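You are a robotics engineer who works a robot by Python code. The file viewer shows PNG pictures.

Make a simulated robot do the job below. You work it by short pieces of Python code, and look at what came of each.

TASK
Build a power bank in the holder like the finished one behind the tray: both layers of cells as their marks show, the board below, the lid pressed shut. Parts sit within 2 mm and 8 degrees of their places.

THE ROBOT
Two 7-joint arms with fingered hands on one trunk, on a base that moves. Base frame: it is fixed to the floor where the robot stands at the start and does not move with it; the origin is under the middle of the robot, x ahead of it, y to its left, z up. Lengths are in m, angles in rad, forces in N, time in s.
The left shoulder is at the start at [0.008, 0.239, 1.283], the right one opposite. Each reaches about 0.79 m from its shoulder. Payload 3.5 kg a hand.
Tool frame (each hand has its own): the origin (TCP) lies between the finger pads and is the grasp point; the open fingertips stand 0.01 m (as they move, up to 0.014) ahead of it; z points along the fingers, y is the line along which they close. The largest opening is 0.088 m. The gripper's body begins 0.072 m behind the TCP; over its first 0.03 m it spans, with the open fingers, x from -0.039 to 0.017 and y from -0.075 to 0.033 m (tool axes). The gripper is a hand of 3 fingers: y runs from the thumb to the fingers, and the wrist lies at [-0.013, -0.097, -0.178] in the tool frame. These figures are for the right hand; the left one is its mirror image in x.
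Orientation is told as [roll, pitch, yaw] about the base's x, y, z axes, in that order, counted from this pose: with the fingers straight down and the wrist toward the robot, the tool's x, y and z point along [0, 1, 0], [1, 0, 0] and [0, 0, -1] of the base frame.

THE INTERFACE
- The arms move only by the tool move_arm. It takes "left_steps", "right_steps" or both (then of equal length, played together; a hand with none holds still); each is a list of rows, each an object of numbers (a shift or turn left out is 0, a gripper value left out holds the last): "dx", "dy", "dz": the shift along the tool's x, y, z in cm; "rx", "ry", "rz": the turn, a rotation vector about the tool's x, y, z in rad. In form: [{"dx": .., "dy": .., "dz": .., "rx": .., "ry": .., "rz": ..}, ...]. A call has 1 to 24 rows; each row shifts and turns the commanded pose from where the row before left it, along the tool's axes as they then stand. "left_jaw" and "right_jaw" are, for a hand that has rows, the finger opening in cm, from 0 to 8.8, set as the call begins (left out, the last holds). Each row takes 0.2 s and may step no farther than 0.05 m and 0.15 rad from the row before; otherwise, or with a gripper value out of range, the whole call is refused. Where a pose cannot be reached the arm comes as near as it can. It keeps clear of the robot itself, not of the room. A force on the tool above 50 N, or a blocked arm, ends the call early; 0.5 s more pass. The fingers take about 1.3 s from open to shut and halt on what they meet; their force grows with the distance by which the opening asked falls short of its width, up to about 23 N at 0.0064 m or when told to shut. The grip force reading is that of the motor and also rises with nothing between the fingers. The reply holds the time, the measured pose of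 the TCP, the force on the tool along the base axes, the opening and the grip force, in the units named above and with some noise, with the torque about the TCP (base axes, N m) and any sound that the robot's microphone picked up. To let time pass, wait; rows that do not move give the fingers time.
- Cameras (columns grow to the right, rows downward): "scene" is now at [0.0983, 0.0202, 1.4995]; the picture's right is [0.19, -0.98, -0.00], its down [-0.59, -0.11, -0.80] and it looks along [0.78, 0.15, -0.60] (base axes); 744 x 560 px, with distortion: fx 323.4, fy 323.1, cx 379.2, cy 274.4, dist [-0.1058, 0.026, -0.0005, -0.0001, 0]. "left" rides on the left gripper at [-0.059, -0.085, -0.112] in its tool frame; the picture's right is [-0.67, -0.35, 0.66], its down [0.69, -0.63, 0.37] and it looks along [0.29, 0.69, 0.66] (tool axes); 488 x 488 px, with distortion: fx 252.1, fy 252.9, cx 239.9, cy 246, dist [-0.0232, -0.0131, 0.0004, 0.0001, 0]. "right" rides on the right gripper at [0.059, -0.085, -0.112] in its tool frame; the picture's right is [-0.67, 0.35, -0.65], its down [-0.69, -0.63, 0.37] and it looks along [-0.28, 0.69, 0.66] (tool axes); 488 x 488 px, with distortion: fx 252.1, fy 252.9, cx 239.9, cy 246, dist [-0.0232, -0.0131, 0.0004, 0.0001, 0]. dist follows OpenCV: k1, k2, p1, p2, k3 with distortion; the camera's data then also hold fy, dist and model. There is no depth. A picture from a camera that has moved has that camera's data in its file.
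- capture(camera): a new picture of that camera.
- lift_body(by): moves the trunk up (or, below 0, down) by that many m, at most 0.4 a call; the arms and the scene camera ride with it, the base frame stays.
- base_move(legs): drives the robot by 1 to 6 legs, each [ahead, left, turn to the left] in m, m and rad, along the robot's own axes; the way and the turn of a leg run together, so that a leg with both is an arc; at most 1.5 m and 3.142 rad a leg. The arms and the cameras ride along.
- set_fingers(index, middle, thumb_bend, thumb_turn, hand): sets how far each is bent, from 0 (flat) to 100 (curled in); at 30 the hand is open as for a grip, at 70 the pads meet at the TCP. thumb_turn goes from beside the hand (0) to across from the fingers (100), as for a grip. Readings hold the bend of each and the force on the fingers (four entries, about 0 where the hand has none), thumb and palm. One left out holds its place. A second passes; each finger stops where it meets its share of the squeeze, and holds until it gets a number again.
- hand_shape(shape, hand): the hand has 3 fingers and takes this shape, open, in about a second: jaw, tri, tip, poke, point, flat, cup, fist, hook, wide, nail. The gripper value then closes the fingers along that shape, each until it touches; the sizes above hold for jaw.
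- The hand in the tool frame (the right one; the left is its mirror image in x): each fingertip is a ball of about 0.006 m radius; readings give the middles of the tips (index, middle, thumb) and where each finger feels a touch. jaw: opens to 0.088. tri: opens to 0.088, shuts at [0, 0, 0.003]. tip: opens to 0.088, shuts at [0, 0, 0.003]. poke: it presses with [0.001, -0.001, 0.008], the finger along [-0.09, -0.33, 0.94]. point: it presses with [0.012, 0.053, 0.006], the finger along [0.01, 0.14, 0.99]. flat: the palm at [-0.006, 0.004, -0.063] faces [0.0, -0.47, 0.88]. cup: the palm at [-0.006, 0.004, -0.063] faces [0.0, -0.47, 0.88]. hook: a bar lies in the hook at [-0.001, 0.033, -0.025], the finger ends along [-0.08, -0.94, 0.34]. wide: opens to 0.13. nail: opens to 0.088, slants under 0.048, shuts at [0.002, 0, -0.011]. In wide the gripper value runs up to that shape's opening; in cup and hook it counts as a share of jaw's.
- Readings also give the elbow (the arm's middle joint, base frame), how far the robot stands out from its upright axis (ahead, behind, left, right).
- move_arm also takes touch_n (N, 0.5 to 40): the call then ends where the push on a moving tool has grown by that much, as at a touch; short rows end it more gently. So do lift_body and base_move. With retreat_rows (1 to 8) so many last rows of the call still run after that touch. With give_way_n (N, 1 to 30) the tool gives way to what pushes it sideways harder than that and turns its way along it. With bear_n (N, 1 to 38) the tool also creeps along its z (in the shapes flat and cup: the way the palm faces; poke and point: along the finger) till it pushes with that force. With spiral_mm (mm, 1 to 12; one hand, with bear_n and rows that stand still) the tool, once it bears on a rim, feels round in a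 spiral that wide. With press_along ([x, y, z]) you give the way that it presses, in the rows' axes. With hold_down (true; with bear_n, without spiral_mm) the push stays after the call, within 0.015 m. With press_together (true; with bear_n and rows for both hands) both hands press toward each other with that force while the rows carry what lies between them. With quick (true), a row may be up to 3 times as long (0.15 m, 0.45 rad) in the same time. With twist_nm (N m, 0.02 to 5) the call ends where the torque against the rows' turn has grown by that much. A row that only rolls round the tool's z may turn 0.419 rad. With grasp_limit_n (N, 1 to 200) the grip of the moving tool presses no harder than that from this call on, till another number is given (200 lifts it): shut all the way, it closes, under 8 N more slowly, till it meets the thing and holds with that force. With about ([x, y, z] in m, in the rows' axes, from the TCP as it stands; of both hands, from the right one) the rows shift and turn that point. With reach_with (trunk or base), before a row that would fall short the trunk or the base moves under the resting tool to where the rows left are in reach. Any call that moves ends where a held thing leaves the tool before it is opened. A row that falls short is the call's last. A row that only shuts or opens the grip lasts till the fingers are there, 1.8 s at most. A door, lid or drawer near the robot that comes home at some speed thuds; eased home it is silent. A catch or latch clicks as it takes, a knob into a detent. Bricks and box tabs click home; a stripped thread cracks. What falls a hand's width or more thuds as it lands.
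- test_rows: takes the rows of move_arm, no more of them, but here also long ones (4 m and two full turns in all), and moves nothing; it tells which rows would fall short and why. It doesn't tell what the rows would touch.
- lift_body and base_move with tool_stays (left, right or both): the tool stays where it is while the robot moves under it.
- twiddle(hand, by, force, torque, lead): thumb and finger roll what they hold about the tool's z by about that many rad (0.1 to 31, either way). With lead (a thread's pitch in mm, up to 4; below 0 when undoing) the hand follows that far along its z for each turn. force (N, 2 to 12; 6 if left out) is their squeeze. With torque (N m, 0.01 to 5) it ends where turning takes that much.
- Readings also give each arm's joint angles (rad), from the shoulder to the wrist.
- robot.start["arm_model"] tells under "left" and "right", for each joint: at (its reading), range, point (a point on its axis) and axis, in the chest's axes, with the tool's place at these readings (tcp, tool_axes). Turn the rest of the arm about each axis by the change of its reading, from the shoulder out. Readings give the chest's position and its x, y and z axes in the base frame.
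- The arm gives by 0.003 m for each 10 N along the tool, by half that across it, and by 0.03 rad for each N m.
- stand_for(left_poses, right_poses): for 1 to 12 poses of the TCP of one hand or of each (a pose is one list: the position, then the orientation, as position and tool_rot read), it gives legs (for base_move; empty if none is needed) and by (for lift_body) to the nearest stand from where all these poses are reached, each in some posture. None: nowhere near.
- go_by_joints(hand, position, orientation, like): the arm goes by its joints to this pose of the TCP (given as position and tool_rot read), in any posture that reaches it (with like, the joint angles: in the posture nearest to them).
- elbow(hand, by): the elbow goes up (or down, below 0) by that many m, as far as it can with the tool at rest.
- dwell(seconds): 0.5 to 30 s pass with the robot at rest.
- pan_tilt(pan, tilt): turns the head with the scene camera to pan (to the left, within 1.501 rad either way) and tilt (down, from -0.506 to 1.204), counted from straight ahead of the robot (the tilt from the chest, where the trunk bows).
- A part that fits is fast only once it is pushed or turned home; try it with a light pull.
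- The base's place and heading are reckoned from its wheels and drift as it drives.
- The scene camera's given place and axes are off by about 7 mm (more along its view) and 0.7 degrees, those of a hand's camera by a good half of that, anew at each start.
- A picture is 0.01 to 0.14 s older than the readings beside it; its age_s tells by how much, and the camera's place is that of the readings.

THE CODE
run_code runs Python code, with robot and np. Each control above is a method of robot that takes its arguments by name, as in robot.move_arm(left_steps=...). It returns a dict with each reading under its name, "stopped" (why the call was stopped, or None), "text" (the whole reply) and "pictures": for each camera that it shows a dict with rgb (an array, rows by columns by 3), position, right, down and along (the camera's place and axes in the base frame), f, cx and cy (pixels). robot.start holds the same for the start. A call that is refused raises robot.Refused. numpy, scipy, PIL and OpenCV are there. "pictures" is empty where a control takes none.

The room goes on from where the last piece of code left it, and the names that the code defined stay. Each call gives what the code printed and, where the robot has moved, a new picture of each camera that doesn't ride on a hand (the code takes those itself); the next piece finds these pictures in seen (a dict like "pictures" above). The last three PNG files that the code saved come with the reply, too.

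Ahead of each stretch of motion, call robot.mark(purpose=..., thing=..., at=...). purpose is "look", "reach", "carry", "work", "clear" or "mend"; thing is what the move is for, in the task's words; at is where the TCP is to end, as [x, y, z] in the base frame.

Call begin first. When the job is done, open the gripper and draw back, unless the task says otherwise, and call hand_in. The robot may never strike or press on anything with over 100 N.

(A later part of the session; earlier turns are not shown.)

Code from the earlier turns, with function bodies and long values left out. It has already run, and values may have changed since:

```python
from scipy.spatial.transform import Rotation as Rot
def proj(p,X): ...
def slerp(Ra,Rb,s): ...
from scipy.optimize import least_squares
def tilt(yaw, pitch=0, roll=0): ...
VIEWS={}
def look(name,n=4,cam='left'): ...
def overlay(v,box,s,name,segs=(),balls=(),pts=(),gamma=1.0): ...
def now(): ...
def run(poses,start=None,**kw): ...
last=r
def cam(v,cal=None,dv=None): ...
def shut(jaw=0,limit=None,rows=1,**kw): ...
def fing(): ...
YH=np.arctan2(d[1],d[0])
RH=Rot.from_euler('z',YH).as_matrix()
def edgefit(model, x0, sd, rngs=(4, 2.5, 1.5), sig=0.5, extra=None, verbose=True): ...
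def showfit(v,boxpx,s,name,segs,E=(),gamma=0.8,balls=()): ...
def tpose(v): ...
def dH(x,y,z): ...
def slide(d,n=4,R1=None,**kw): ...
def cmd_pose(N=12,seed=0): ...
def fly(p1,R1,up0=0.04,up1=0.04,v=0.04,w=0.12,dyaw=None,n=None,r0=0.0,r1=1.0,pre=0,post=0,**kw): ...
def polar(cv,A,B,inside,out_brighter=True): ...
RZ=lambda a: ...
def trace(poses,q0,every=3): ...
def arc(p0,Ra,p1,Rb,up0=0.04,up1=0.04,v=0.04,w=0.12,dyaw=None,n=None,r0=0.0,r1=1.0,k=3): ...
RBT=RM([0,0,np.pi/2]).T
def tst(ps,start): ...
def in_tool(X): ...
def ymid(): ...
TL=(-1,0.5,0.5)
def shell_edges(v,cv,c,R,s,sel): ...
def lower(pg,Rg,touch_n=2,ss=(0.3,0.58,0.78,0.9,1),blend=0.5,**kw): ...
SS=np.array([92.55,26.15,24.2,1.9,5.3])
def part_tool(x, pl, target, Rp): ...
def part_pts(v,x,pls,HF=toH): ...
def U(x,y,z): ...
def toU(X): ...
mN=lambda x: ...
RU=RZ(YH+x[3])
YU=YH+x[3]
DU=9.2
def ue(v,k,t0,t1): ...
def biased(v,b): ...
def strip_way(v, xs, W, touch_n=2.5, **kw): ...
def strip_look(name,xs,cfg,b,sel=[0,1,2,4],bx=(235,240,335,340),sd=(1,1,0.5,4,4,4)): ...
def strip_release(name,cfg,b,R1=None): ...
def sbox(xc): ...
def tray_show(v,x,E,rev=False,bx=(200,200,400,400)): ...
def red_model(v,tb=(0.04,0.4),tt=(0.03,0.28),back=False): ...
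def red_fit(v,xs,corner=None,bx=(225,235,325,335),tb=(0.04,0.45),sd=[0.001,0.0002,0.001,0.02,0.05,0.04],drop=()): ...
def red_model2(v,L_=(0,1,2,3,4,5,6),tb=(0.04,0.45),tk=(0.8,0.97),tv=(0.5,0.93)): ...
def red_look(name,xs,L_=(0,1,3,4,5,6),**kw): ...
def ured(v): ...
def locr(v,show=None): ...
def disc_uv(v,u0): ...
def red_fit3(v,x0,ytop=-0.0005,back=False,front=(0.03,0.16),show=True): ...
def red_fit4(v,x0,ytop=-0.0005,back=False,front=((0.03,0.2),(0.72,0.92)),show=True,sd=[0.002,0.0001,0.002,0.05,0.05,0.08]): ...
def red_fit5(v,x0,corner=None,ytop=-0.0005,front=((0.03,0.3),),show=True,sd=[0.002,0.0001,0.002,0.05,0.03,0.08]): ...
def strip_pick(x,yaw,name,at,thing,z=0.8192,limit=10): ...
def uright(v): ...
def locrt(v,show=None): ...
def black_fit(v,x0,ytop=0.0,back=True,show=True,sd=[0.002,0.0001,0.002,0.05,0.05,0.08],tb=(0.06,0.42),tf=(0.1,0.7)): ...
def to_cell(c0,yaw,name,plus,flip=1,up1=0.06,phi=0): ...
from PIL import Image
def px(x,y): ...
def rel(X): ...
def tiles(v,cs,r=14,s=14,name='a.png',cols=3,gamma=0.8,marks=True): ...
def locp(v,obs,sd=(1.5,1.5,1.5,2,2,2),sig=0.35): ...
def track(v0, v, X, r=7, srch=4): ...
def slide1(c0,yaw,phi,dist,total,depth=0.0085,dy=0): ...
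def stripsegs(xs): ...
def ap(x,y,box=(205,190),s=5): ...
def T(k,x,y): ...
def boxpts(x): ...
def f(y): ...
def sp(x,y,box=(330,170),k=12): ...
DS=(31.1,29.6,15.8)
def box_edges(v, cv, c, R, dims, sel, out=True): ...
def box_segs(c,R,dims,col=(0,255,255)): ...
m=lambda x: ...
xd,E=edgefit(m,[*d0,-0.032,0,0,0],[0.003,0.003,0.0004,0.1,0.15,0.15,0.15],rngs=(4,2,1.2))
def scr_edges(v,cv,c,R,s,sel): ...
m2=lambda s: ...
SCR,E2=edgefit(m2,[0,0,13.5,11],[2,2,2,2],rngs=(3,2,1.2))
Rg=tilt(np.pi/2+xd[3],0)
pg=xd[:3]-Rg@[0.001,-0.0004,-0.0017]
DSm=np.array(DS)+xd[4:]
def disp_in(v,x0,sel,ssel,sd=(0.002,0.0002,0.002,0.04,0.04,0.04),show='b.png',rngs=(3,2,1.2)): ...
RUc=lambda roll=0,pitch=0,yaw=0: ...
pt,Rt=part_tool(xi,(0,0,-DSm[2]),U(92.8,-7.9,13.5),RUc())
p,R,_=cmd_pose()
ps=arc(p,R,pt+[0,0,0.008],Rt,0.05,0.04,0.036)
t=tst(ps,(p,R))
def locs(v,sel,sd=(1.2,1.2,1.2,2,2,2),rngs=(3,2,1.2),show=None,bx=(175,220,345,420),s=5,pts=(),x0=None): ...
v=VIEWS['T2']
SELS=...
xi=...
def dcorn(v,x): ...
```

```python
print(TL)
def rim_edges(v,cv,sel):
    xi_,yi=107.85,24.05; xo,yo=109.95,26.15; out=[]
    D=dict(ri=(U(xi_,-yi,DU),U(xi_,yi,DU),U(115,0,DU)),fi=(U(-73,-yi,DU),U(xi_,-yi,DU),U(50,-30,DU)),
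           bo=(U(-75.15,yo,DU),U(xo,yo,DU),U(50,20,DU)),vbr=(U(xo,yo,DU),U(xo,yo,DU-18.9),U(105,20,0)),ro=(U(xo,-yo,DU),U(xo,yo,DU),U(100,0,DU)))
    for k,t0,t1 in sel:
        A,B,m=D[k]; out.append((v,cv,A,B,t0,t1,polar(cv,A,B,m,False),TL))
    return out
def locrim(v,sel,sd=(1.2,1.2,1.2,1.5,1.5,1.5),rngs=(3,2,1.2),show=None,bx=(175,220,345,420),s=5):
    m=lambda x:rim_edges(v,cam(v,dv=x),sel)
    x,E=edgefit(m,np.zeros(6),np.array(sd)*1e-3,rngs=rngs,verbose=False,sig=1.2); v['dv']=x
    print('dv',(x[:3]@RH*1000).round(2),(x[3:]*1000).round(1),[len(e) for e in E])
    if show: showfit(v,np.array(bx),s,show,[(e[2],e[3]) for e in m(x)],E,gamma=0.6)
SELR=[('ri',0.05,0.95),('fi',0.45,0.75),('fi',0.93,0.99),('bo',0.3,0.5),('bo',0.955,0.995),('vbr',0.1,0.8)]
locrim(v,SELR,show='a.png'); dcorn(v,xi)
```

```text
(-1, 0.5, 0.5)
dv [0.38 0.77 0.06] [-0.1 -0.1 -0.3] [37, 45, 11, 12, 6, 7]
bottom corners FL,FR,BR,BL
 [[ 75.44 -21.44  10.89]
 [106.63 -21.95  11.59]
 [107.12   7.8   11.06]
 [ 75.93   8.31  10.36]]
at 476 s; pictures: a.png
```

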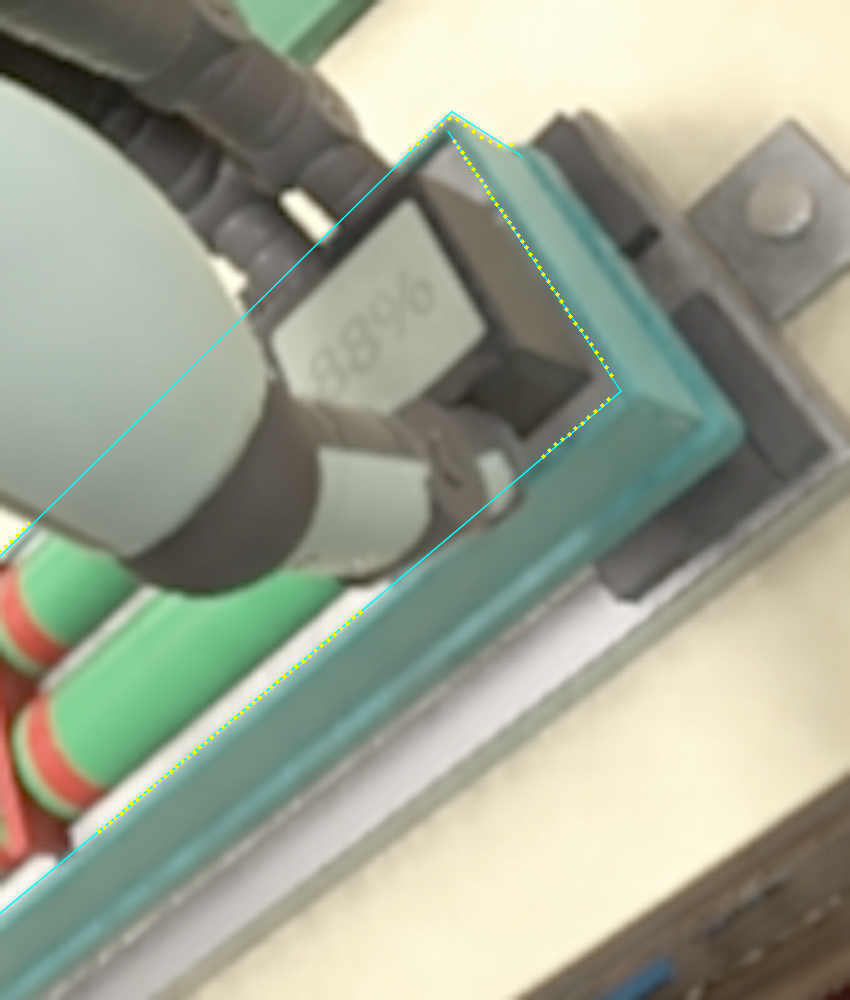

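```python
off=(cmd_pose()[0]-now()[0])@RH*1000
p,R=tpose(v); st=(p+dH(*(0.45*off)),R)
W=[(91.3,-7.7,10.4),(91.3,-7.9,8.6),(91.3,-8.4,7.0),(91.3,-8.3,5.4),(91.3,-8.1,4.0)]
run([part_tool(xi,(0,0,-DSm[2]),U(*w),RUc()) for w in W],st,touch_n=2.5); fing()
v=look('T3',5); locrim(v,SELR[:2]+SELR[3:],show='a.png')
xi2=disp_in(v,xi,[('vbr',0.2,0.5)],[('back',0.1,0.9),('right',0.1,0.9),('front',0.55,0.9),('left',0.6,0.9)],sd=(0.002,0.00005,0.002,0.04,0.04,0.04)); dcorn(v,xi2)
```

```text
t 477.6 stop: stopped in row 4 (left hand): the force on the tool changed by as much as was asked; the commanded pose now lies on the row's line, as far along as the tool got p [0.4653 0.629  0.855 ] rpy [ 0.0212 -0.0045  1.499 ] F [-0.7, -0.6, 1.4] M [-0.01, 0.01, 0.01] w 0.0251 g 5.9 elb [0.1777, 0.5487, 0.9449]
   > left_touch: [[-0.005, 0.0141, 0.0026], [0.0093, 0.0136, 0.0041], [0.0001, -0.0171, 0.0023]]
   > stopped in row 4 (left hand): the force on the tool changed by as much as was asked; the commanded pose now lies on the row's line, as far along as the tool got
tips [[-0.0049, 0.0179, 0.0038], [0.01, 0.0186, 0.004], [0.0002, -0.0211, 0.0033]] ff [3.3, 2.5, 0.1, 0.0, 6.2, 0.0] q [0.757, -0.019, -0.613, 1.517, 0.689, -2.503, 2.307]
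dv [-0.22  1.38  1.58] [-0.1 -0.5  0.2] [37, 44, 9, 6, 8]
display in tool [ 0.22 -2.02 -0.63] [-0.008  0.056 -0.006] [3, 21, 16, 10, 5]
bottom corners FL,FR,BR,BL
 [[ 74.48 -22.25  10.33]
 [105.58 -21.7    7.95]
 [105.09   8.04   8.33]
 [ 73.98   7.5   10.71]]
at 478 s; pictures: scene, a.png, b.png
```

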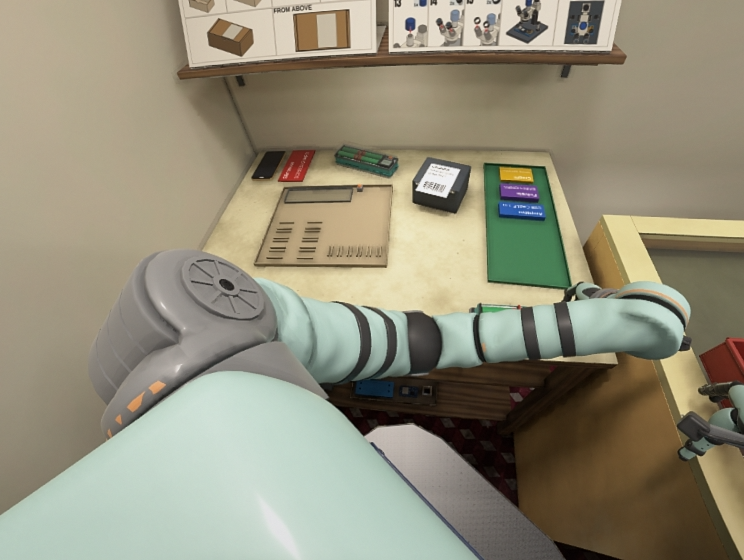

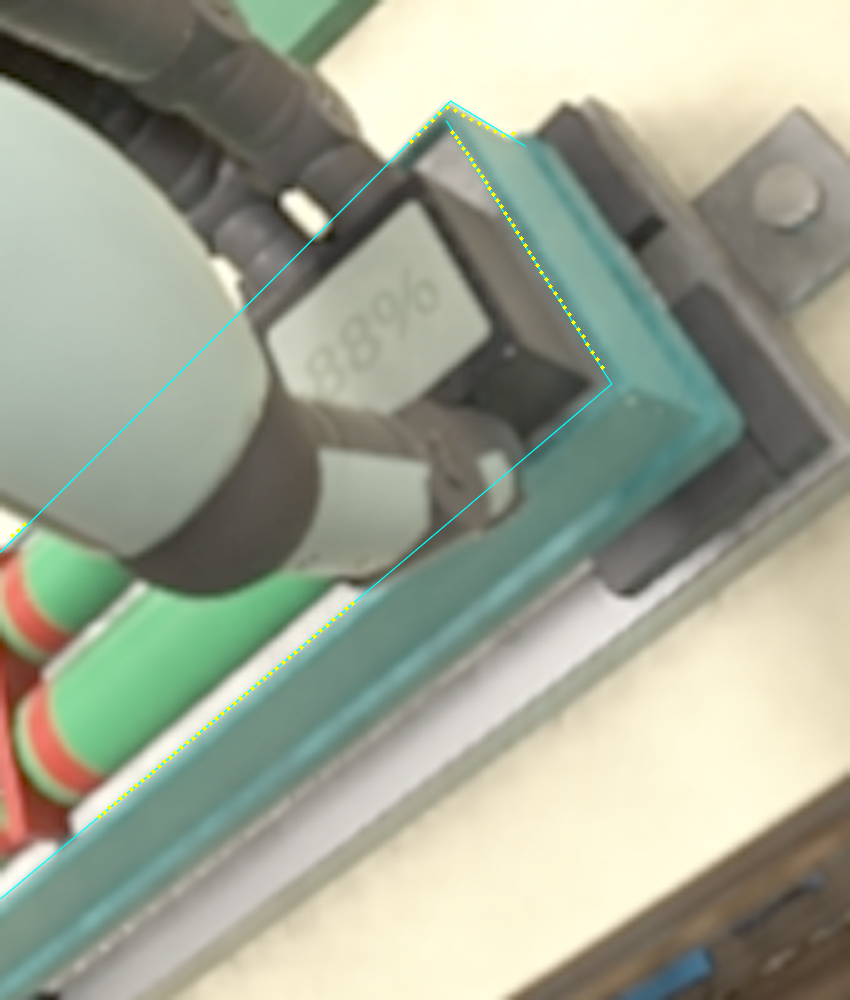

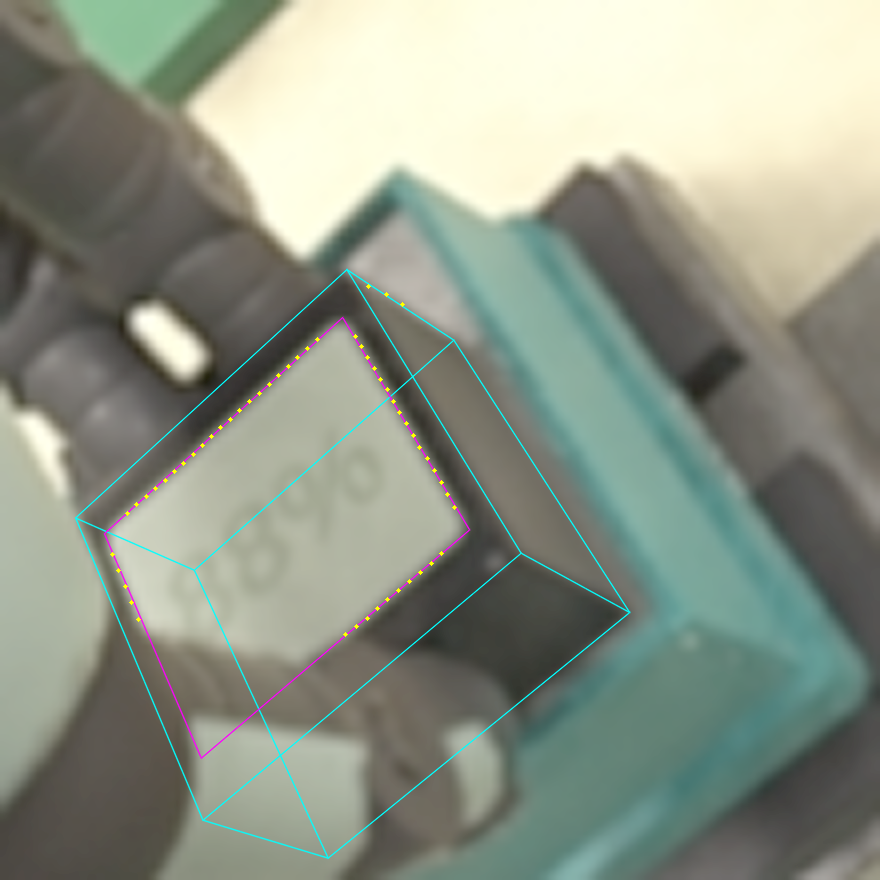

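```python
xi=xi2; off=(cmd_pose()[0]-now()[0])@RH*1000; print(off)
p,R=tpose(v); st=(p+dH(*(0.15*off)),R)
W=[((91.2,-7.6,10.0),-0.05),((92.0,-8.0,9.4),-0.03),((92.0,-8.3,7.8),-0.01),((91.7,-8.5,6.3),0)]
run([part_tool(xi,(0,0,-DSm[2]),U(*w),RUc(pitch=pt_)) for w,pt_ in W],st,touch_n=2.5); fing()
v=look('T4',5); locrim(v,SELR[:2]+SELR[3:],show='a.png')
xi2=disp_in(v,xi,[('vbr',0.2,0.5)],[('back',0.1,0.9),('right',0.1,0.9),('front',0.55,0.9),('left',0.6,0.9)],sd=(0.002,0.00005,0.002,0.04,0.04,0.04)); dcorn(v,xi2)
```

```text
[ 1.3586 -1.1633  1.9238]
t 479.2 stop: stopped in row 4 (left hand): the force on the tool changed by as much as was asked; the commanded pose now lies on the row's line, as far along as the tool got p [0.4657 0.6282 0.8544] rpy [-0.0538  0.0127  1.4833] F [0.1, 0.2, 1.2] M [0.02, 0.0, 0.04] w 0.0259 g 5.7 elb [0.1635, 0.5562, 0.9409]
   > left_touch: [[-0.0054, 0.014, 0.0041], [0.0085, 0.0143, 0.0027], [-0.001, -0.0173, 0.0025]]
   > stopped in row 4 (left hand): the force on the tool changed by as much as was asked; the commanded pose now lies on the row's line, as far along as the tool got
tips [[-0.0049, 0.0179, 0.0038], [0.0086, 0.0179, 0.0022], [-0.0015, -0.0213, 0.002]] ff [3.1, 2.3, 0.1, 0.0, 5.6, 0.0] q [0.733, 0.028, -0.634, 1.58, 0.686, -2.417, 2.295]
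dv [-0.08  1.3  -0.18] [-0.2 -0.3 -0. ] [37, 47, 14, 6, 7]
display in tool [-0.76 -2.02 -0.82] [-0.03   0.215 -0.018] [2, 22, 16, 10, 5]
bottom corners FL,FR,BR,BL
 [[ 74.69 -23.01   9.6 ]
 [105.48 -22.56   4.59]
 [105.13   7.18   5.14]
 [ 74.34   6.73  10.15]]
at 479 s; pictures: scene, a.png, b.png
```

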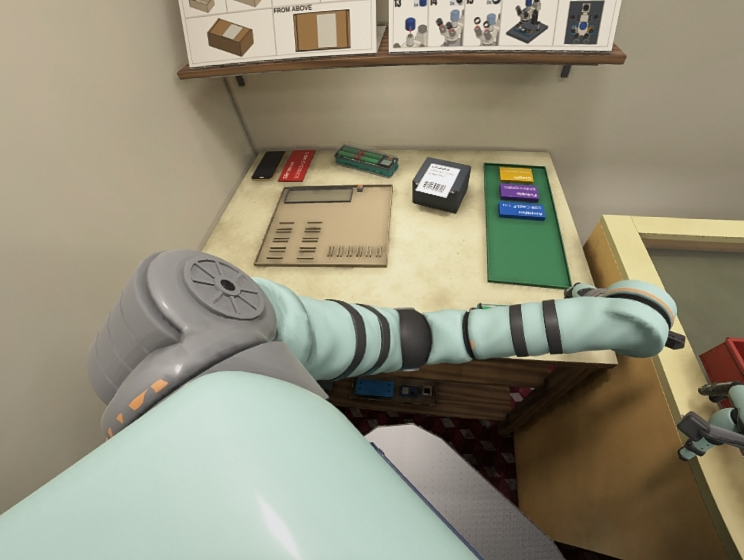

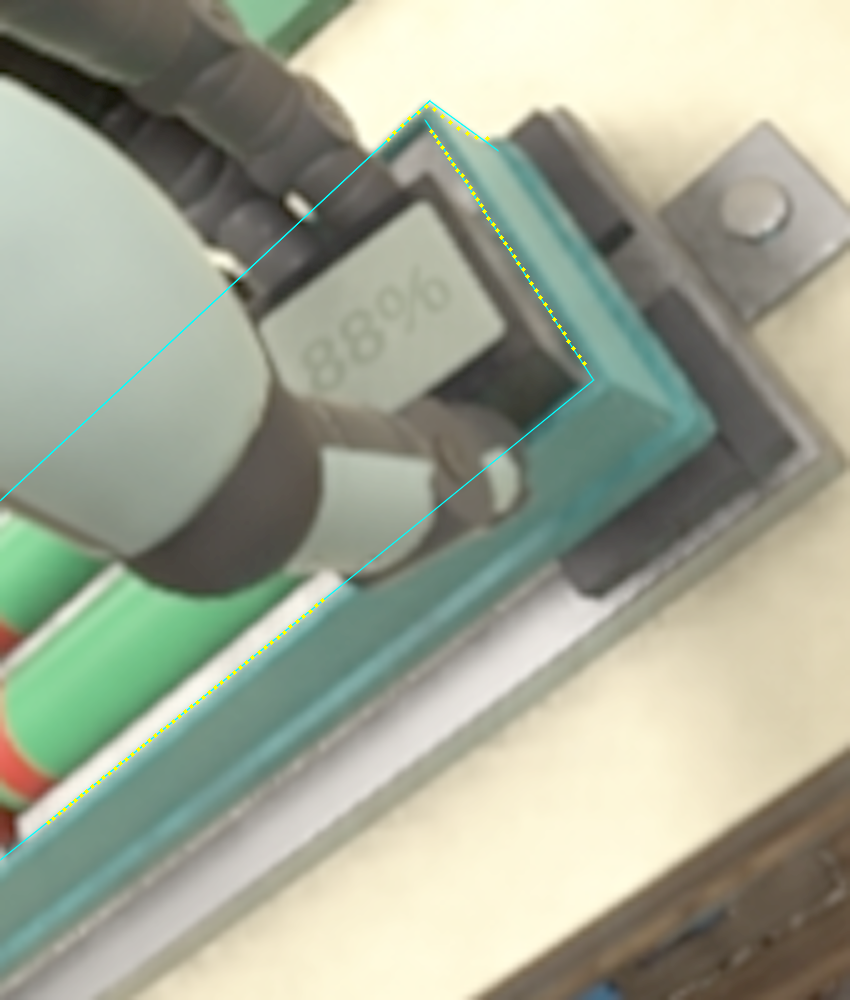

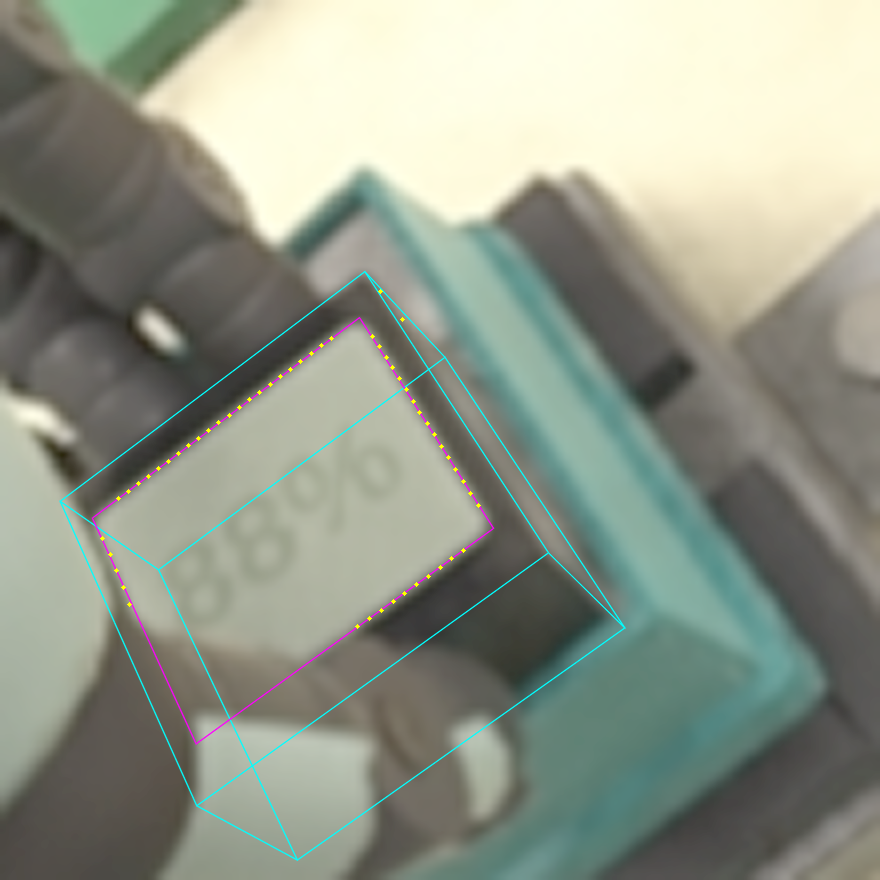

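```python
xi=xi2; off=(cmd_pose()[0]-now()[0])@RH*1000; print(off)
robot.mark(purpose='mend',thing='display',at=U(91.5,-7.9,20).round(4).tolist())
p,R=tpose(v)
W=[((90.0,-7.9,9.2),-0.15),((91.2,-7.9,10.6),-0.08),((92.1,-7.9,10.9),0.0)]
ps=[part_tool(xi,(0,0,-DSm[2]),U(*w),RUc(pitch=pt_)) for w,pt_ in W]; print(tst(ps,(p,R)))
run(ps,(p,R)); fing()
v=look('T5',5); locrim(v,SELR[:2]+SELR[3:],show='a.png')
xi2=disp_in(v,xi,[('vbr',0.2,0.5)],[('back',0.1,0.9),('right',0.1,0.9),('front',0.55,0.9),('left',0.6,0.9)],sd=(0.002,0.00005,0.002,0.04,0.04,0.04)); dcorn(v,xi2)
print((cmd_pose()[0]-now()[0])@RH*1000)
```

```text
[ 1.3888 -0.9797  0.1485]
(np.float64(0.08), np.float64(0.18), 'every row is in reach')
t 480.1 stop: None p [0.4657 0.6282 0.8571] rpy [-0.2097  0.0251  1.4628] F [0.3, -0.9, -0.4] M [0.03, -0.02, -0.03] w 0.0258 g 6.1 elb [0.1399, 0.5703, 0.9357]
   > left_touch: [[-0.0046, 0.0141, 0.0039], [0.0089, 0.0141, 0.0034], [-0.0008, -0.0168, 0.0024]]
tips [[-0.0049, 0.0179, 0.0038], [0.0086, 0.0179, 0.0022], [-0.0015, -0.0213, 0.002]] ff [3.3, 2.2, 0.1, 0.0, 5.6, 0.0] q [0.688, 0.113, -0.663, 1.703, 0.656, -2.255, 2.288]
dv [-0.32  1.52  0.15] [-0.1 -0.3 -0.2] [36, 52, 20, 6, 7]
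display in tool [-0.47 -2.02 -0.89] [-0.021  0.177 -0.021] [2, 22, 16, 10, 5]
bottom corners FL,FR,BR,BL
 [[ 76.65 -22.92   9.86]
 [107.83 -22.96  10.9 ]
 [107.88   6.79  10.69]
 [ 76.7    6.83   9.65]]
[ 1.3467 -0.8145  0.9977]
at 480 s; pictures: scene, a.png, b.png
```

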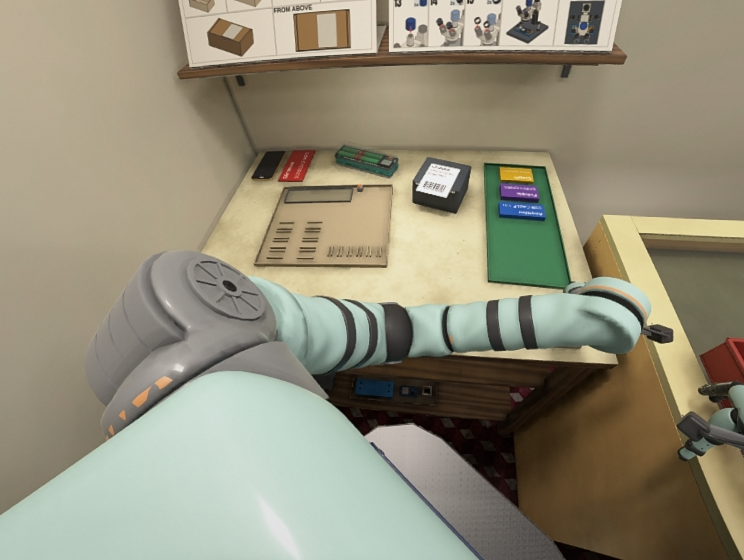

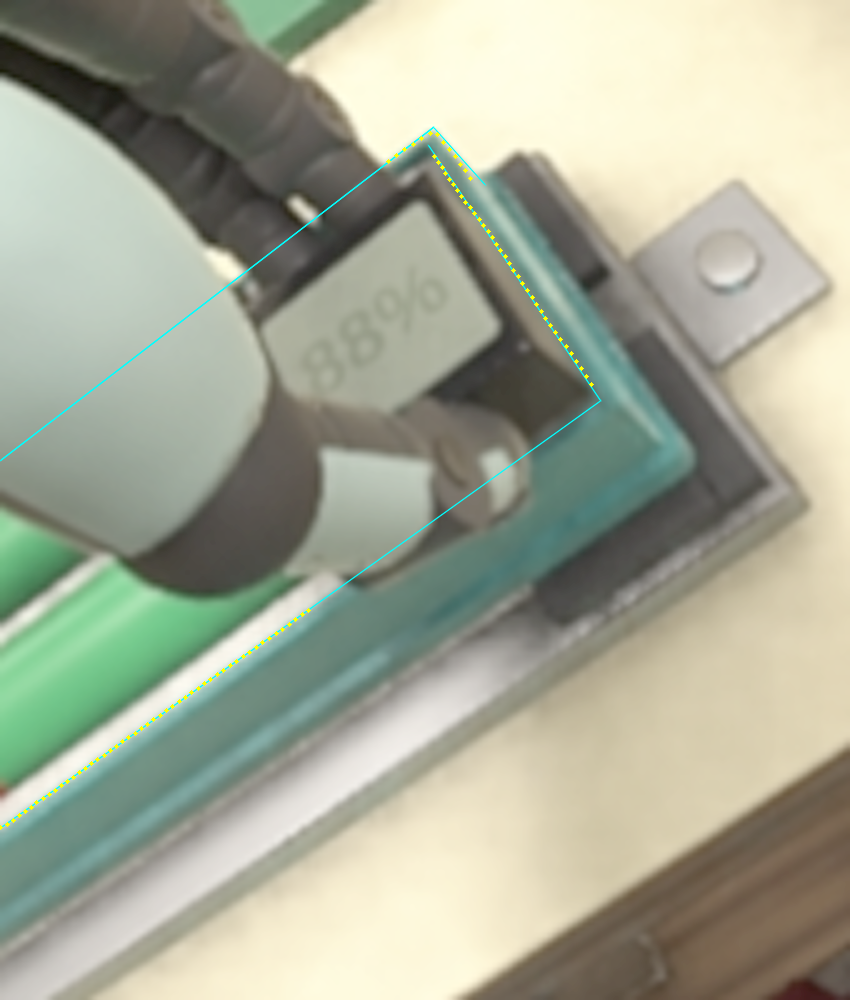

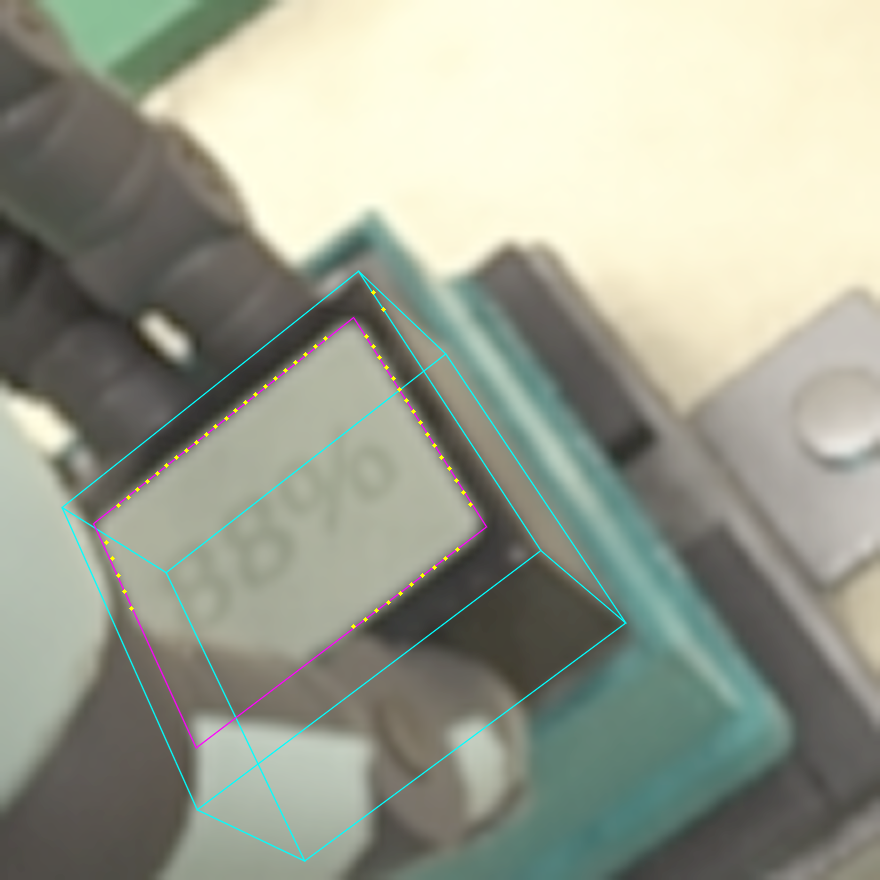

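```python
xi=xi2
robot.mark(purpose='carry',thing='display',at=U(91.5,-7.9,20).round(4).tolist())
W=[((91.6,-8.1,9.2),0.03),((91.5,-8.3,7.6),0.025),((91.5,-8.5,6.0),0.015),((91.5,-8.4,4.6),0.01)]
run([part_tool(xi,(0,0,-DSm[2]),U(*w),RUc(pitch=pt_)) for w,pt_ in W],tpose(v),touch_n=2.5); fing()
v=look('T6',5); locrim(v,SELR[:2]+SELR[3:],show='a.png')
xi2=disp_in(v,xi,[('vbr',0.2,0.5)],[('back',0.1,0.9),('right',0.1,0.9),('front',0.55,0.9),('left',0.6,0.9)],sd=(0.002,0.00005,0.002,0.04,0.04,0.04)); dcorn(v,xi2)
print((cmd_pose()[0]-now()[0])@RH*1000)
```

```text
t 481.2 stop: None p [0.4651 0.6278 0.852 ] rpy [-0.1896  0.0219  1.4644] F [-0.7, 0.1, 1.0] M [0.05, 0.04, 0.02] w 0.0257 g 5.6 elb [0.1402, 0.5693, 0.9346]
   > left_touch: [[-0.0045, 0.0145, 0.0042], [0.009, 0.0141, 0.004], [0.0007, -0.0172, 0.0023]]
tips [[-0.0044, 0.0175, 0.0035], [0.0086, 0.0179, 0.0022], [0.0, -0.0212, 0.0025]] ff [3.6, 2.2, 0.0, 0.1, 5.7, 0.0] q [0.688, 0.112, -0.674, 1.682, 0.646, -2.25, 2.286]
dv [ 0.18  1.77 -0.89] [-0.3 -0.6 -0.1] [37, 52, 21, 6, 7]
display in tool [-0.29 -2.02 -1.  ] [-0.023  0.163 -0.021] [2, 22, 16, 10, 5]
bottom corners FL,FR,BR,BL
 [[ 76.38 -23.     3.81]
 [107.57 -23.     4.63]
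 [107.57   6.76   4.59]
 [ 76.38   6.76   3.76]]
[ 1.4859 -0.9318  0.6561]
at 481 s; pictures: scene, a.png, b.png
```

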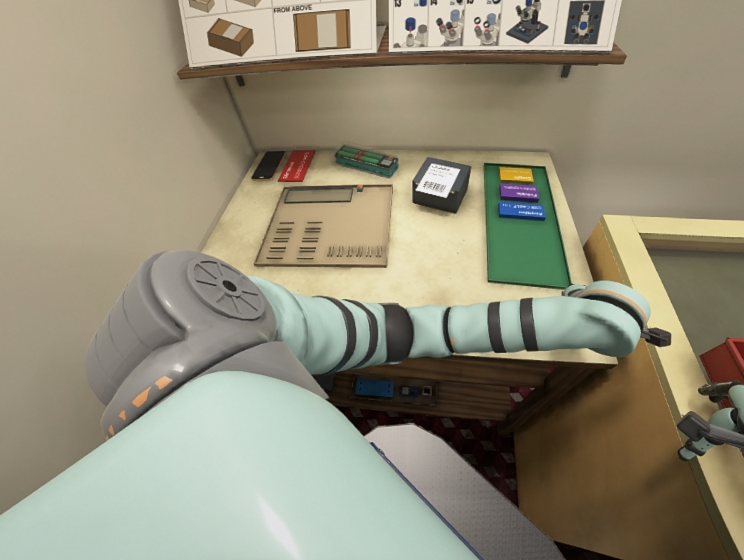

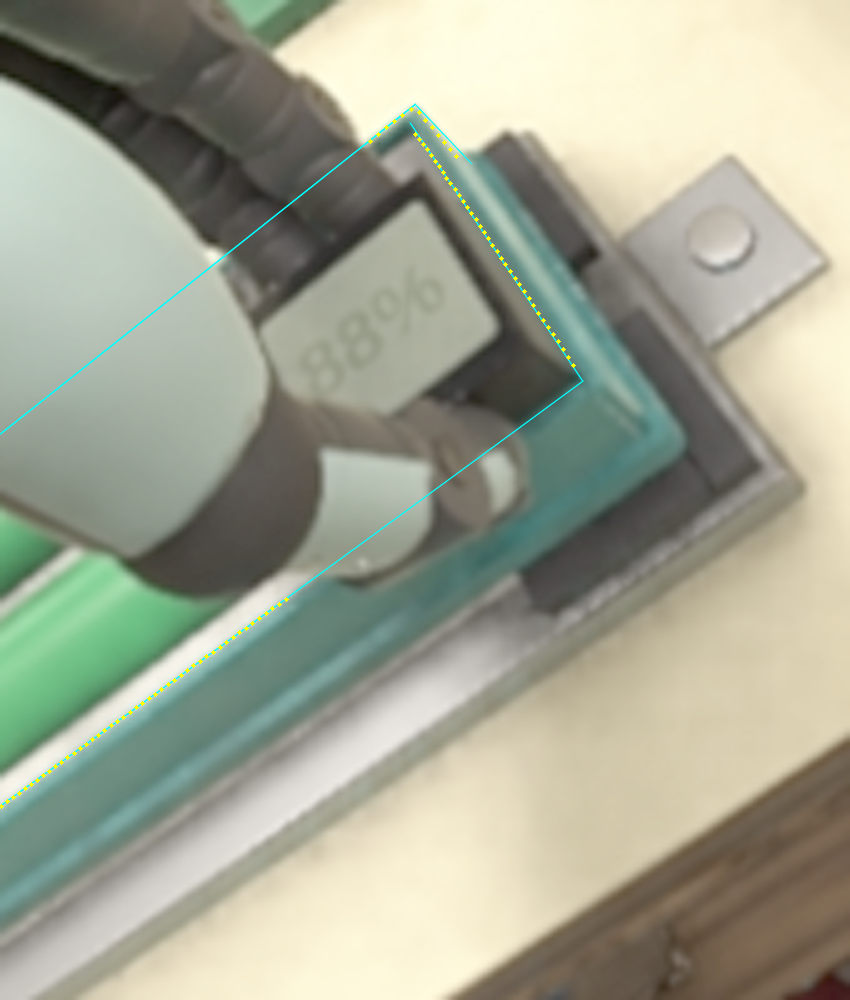

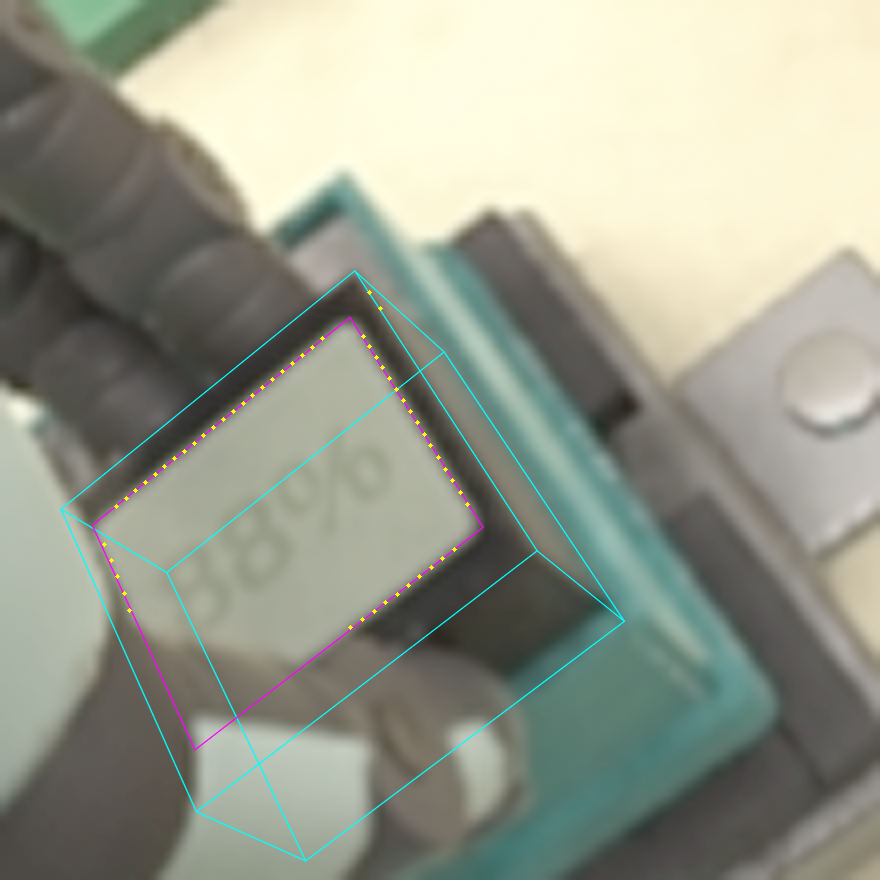

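```python
robot.mark(purpose='clear',thing='display',at=(now()[0]+[0,0,0.028]).round(4).tolist())
p,R=now(); R1=tilt(np.pi/2+YH,0,0); R1=slerp(R,R1,0.6); q=p+dH(-0.2,0,-0.2)
run([(q,R)]*3+[(q+[0,0,0.028*s],slerp(R,R1,s*s)) for s in(0.12,0.45,0.8,1)],(p,R),left_jaw=3.5); fing()
v=look('T7',5); locrim(v,[('ri',0.75,0.95),('fi',0.1,0.7),('bo',0.3,0.5),('bo',0.92,0.995),('vbr',0.1,0.8),('fi',0.95,0.99)],show='a.png')
cv=cam(v)
pose=lambda x:(U(*x[:3]),RUc(*x[3:]))
m=lambda x:scr_edges(v,cv,*pose(x),SCR,[('back',0.1,0.9),('right',0.1,0.9),('front',0.3,0.9),('left',0.3,0.9)])
xs,E=edgefit(m,[91.7,-8,15.9,0,0,0],[1,1,0.5,0.03,0.03,0.03],rngs=(3,2,1.2))
showfit(v,np.array((235,260,345,370)),8,'b.png',box_segs(*pose(xs),DSm)+[(e[2],e[3],(255,0,255)) for e in m(xs)],E,gamma=0.6)
```

```text
t 483.6 stop: None p [0.4653 0.6288 0.8786] rpy [-0.074   0.0106  1.4799] F [0.1, 0.6, -0.1] M [0.01, 0.02, -0.01] w 0.0348 g 0.1 elb [0.1707, 0.5494, 0.9418]
tips [[-0.0052, 0.0221, 0.0038], [0.0093, 0.0229, 0.0031], [-0.0005, -0.0239, 0.0029]] ff [0.0, 0.1, 0.0, 0.0, 0.1, 0.1] q [0.733, -0.003, -0.581, 1.641, 0.703, -2.503, 2.293]
dv [0.49 0.3  0.45] [ 0.1 -0.1 -0.2] [6, 79, 8, 11, 6, 7]
fit [91.4349 -8.5938 16.0135  0.0131 -0.007   0.0064] sd [0.1549 0.2858 0.4802 0.0121 0.0163 0.0098] rms 0.11 [19, 15, 12, 4]
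at 484 s; pictures: scene, a.png, b.png
```

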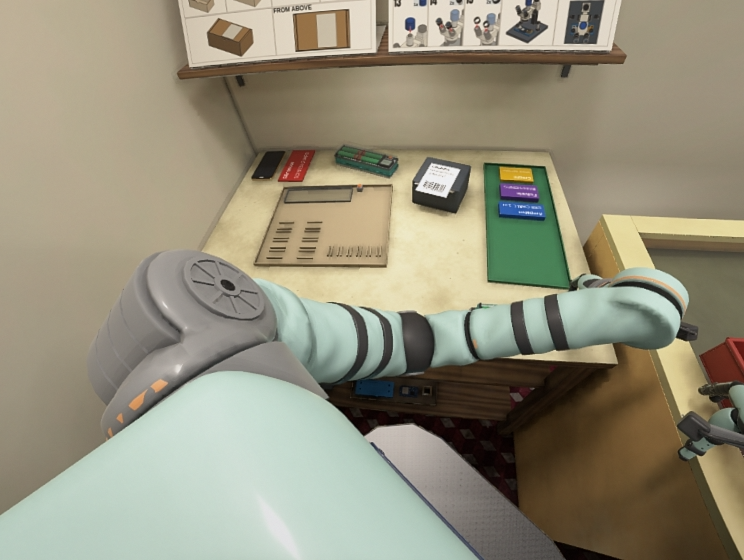

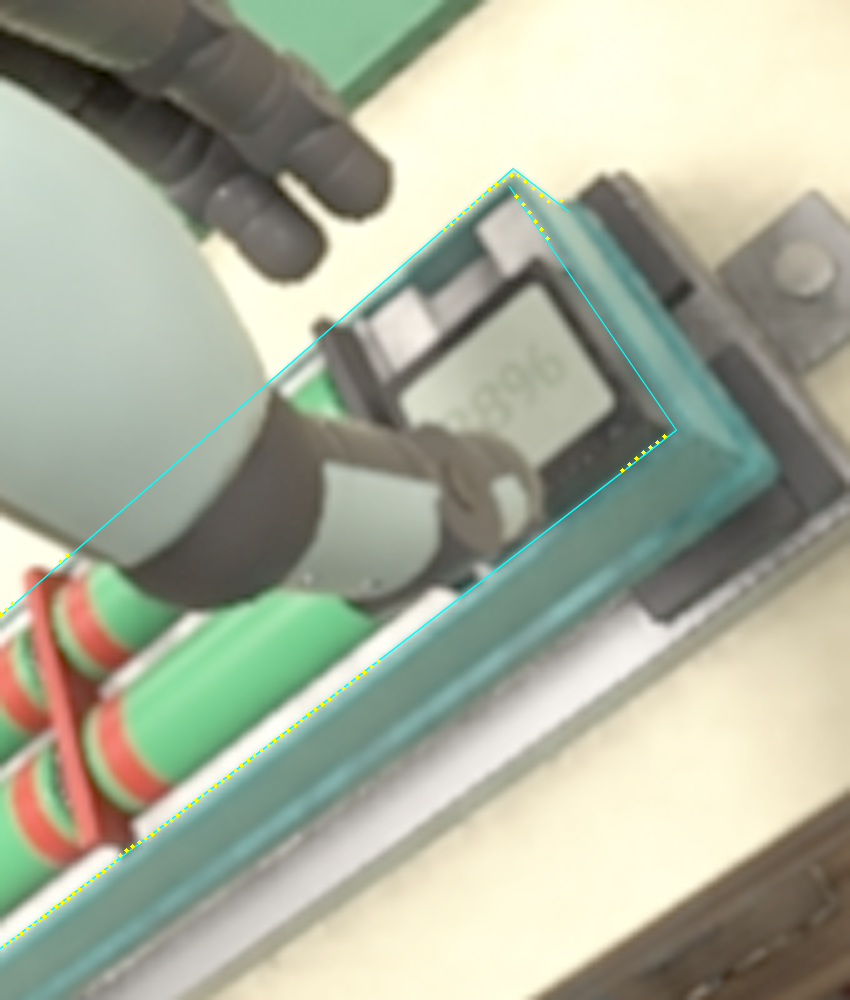

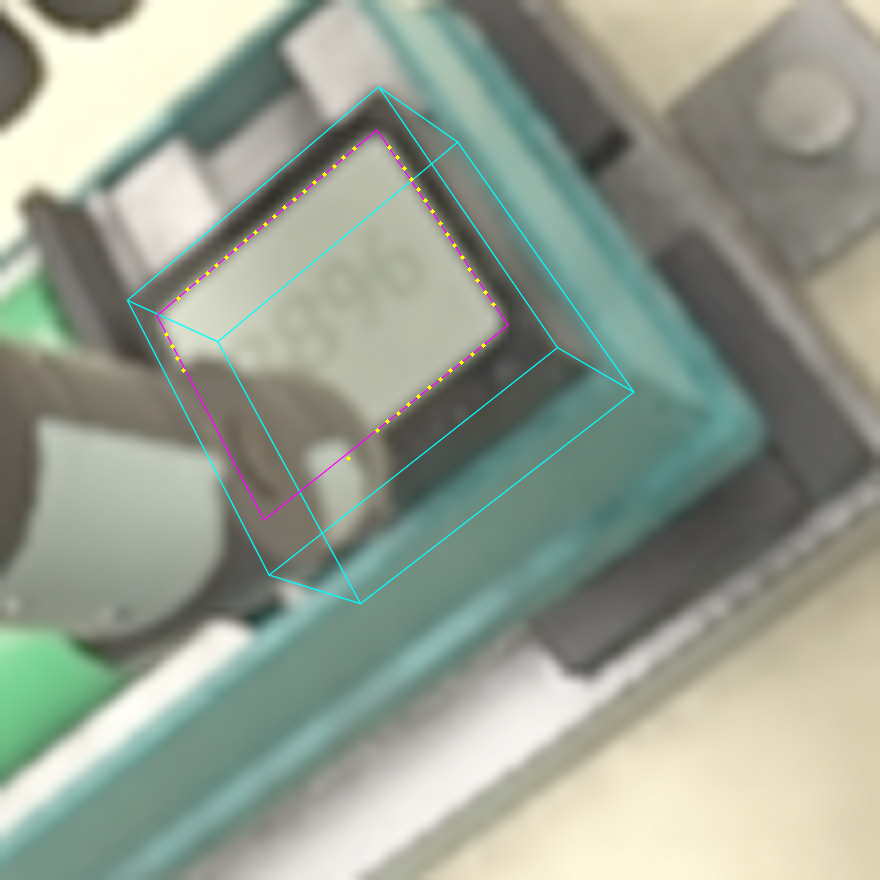

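```python
ks=['LA','M1','M2','Q8','R4','T0','T1','Q3','R2']; BC={}
for k in ks:
    v=VIEWS[k]; X=[0.0247,1.0656,0.81] if k in('LA','M1','M2') else [0.038,1.0646,0.81] if k=='Q3' else [0.0455,1.0646,0.81]
    BC[k]=proj(cam(v),X)[0]; print(k,BC[k].round(),np.linalg.norm(cam(v)['position']-X).round(3))
ims=[]
for k in ks:
    u=np.clip(BC[k],22,465).astype(int); BC[k]=u; ims.append(overlay(VIEWS[k],(u[0]-20,u[1]-20,u[0]+20,u[1]+20),10,None,gamma=0.8))
Image.fromarray(np.vstack([np.hstack(ims[i:i+3]) for i in(0,3,6)])).save('a.png')
```

```text
LA [396. 358.] 0.231
M1 [331. 121.] 0.236
M2 [319. 104.] 0.224
Q8 [305.  71.] 0.274
R4 [282.  72.] 0.331
T0 [188. 214.] 0.297
T1 [183. 213.] 0.297
Q3 [323.  48.] 0.275
R2 [300.  69.] 0.34
at 484 s; pictures: a.png
```

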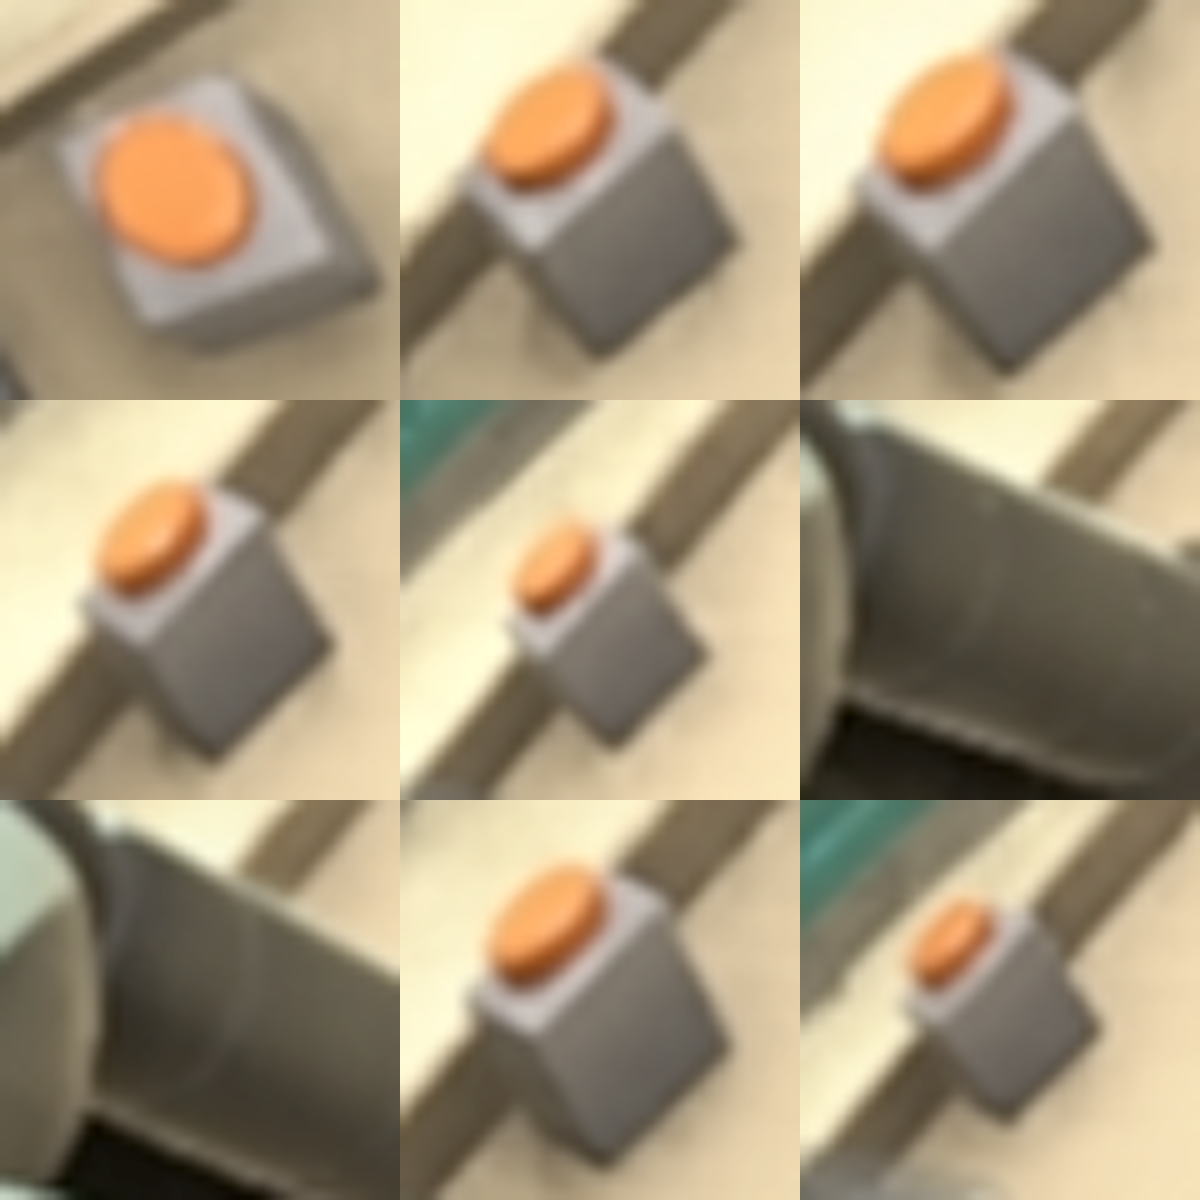

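```python
CN=dict(BL=(-1,1),BR=(1,1),FR=(1,-1),FL=(-1,-1))
OBb={'LA':[('BL',1,50,148),('BR',1,225,68),('FR',1,332,250),('FL',1,150,325),('FR',0,384,292),('FL',0,215,352),('BR',0,295,118)],
'M1':[('BL',1,60,186),('FL',1,135,252),('FR',1,276,116),('BR',1,200,52),('FL',0,203,362),('FR',0,341,243)],
'M2':[('BL',1,55,186),('FL',1,133,250),('FR',1,278,103),('BR',1,200,42),('FL',0,208,380),('FR',0,356,245)],
'Q8':[('BL',1,78,205),('FL',1,143,245),('FR',1,268,115),('FL',0,214,366),('FR',0,336,243)],
'Q3':[('BL',1,68,198),('FL',1,135,235),('FR',1,268,100),('FL',0,205,370),('FR',0,333,247)]}
def fb_(y):
    r=[]
    for i,(k,o) in enumerate(OBb.items()):
        d=y[7+3*i:10+3*i]; base=np.array(y[:3])+({'Q8':[0.0215,-0.001,0],'Q3':[0.015,0,0]}.get(k,[0,0,0]))
        X=np.array([base+RZ(y[3])@[CN[n][0]*y[4]/2,CN[n][1]*y[5]/2,h*y[6]] for n,h,_,_ in o])+d*1e-3
        uv=np.array([[BC[k][0]-20+(a+0.5)/10-0.5,BC[k][1]-20+(b+0.5)/10-0.5] for _,_,a,b in o])
        r+=[((proj(cam(VIEWS[k]),X)-uv)/0.3).ravel(),d/(np.array([3,2,1]) if k[0]=='Q' else 1.0)]
    return np.concatenate(r)
s=least_squares(fb_,np.r_[0.0247,1.0656,0.802,-0.1,0.013,0.012,0.014,np.zeros(15)],x_scale=np.r_[[1e-3]*3,0.02,[1e-3]*3,np.ones(15)],loss='soft_l1'); print(s.x[:7].round(4),s.x[7:].round(1),np.sqrt(np.mean(s.fun**2)))
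cov=np.linalg.inv(s.jac.T@s.jac); print(np.sqrt(np.diag(cov))[:7].round(4)); xb=s.x
ims=[]
for i,k in enumerate(OBb):
    u=BC[k]; base=np.array(xb[:3])+({'Q8':[0.0215,-0.001,0],'Q3':[0.015,0,0]}.get(k,[0,0,0]))+xb[7+3*i:10+3*i]*1e-3
    ims.append(overlay(VIEWS[k],(u[0]-20,u[1]-20,u[0]+20,u[1]+20),10,None,gamma=0.8,segs=box_segs(base+[0,0,xb[6]],RZ(xb[3]),xb[4:7]*1000)))
Image.fromarray(np.vstack([np.hstack(ims[:3]),np.hstack(ims[3:]+ims[:1])])).save('a.png')
```

```text
[ 0.0243  1.0656  0.8028 -0.1884  0.0134  0.013   0.0136] [ 0.6 -0.6 -0.1  0.1  0.3  0.2 -0.3  0.3  0.4 -0.8 -0.3 -0.1 -1.8  0.2 -0.4] 0.9410754264064816
[0.0007 0.0014 0.0013 0.0083 0.0002 0.0002 0.0002]
at 484 s; pictures: a.png
```

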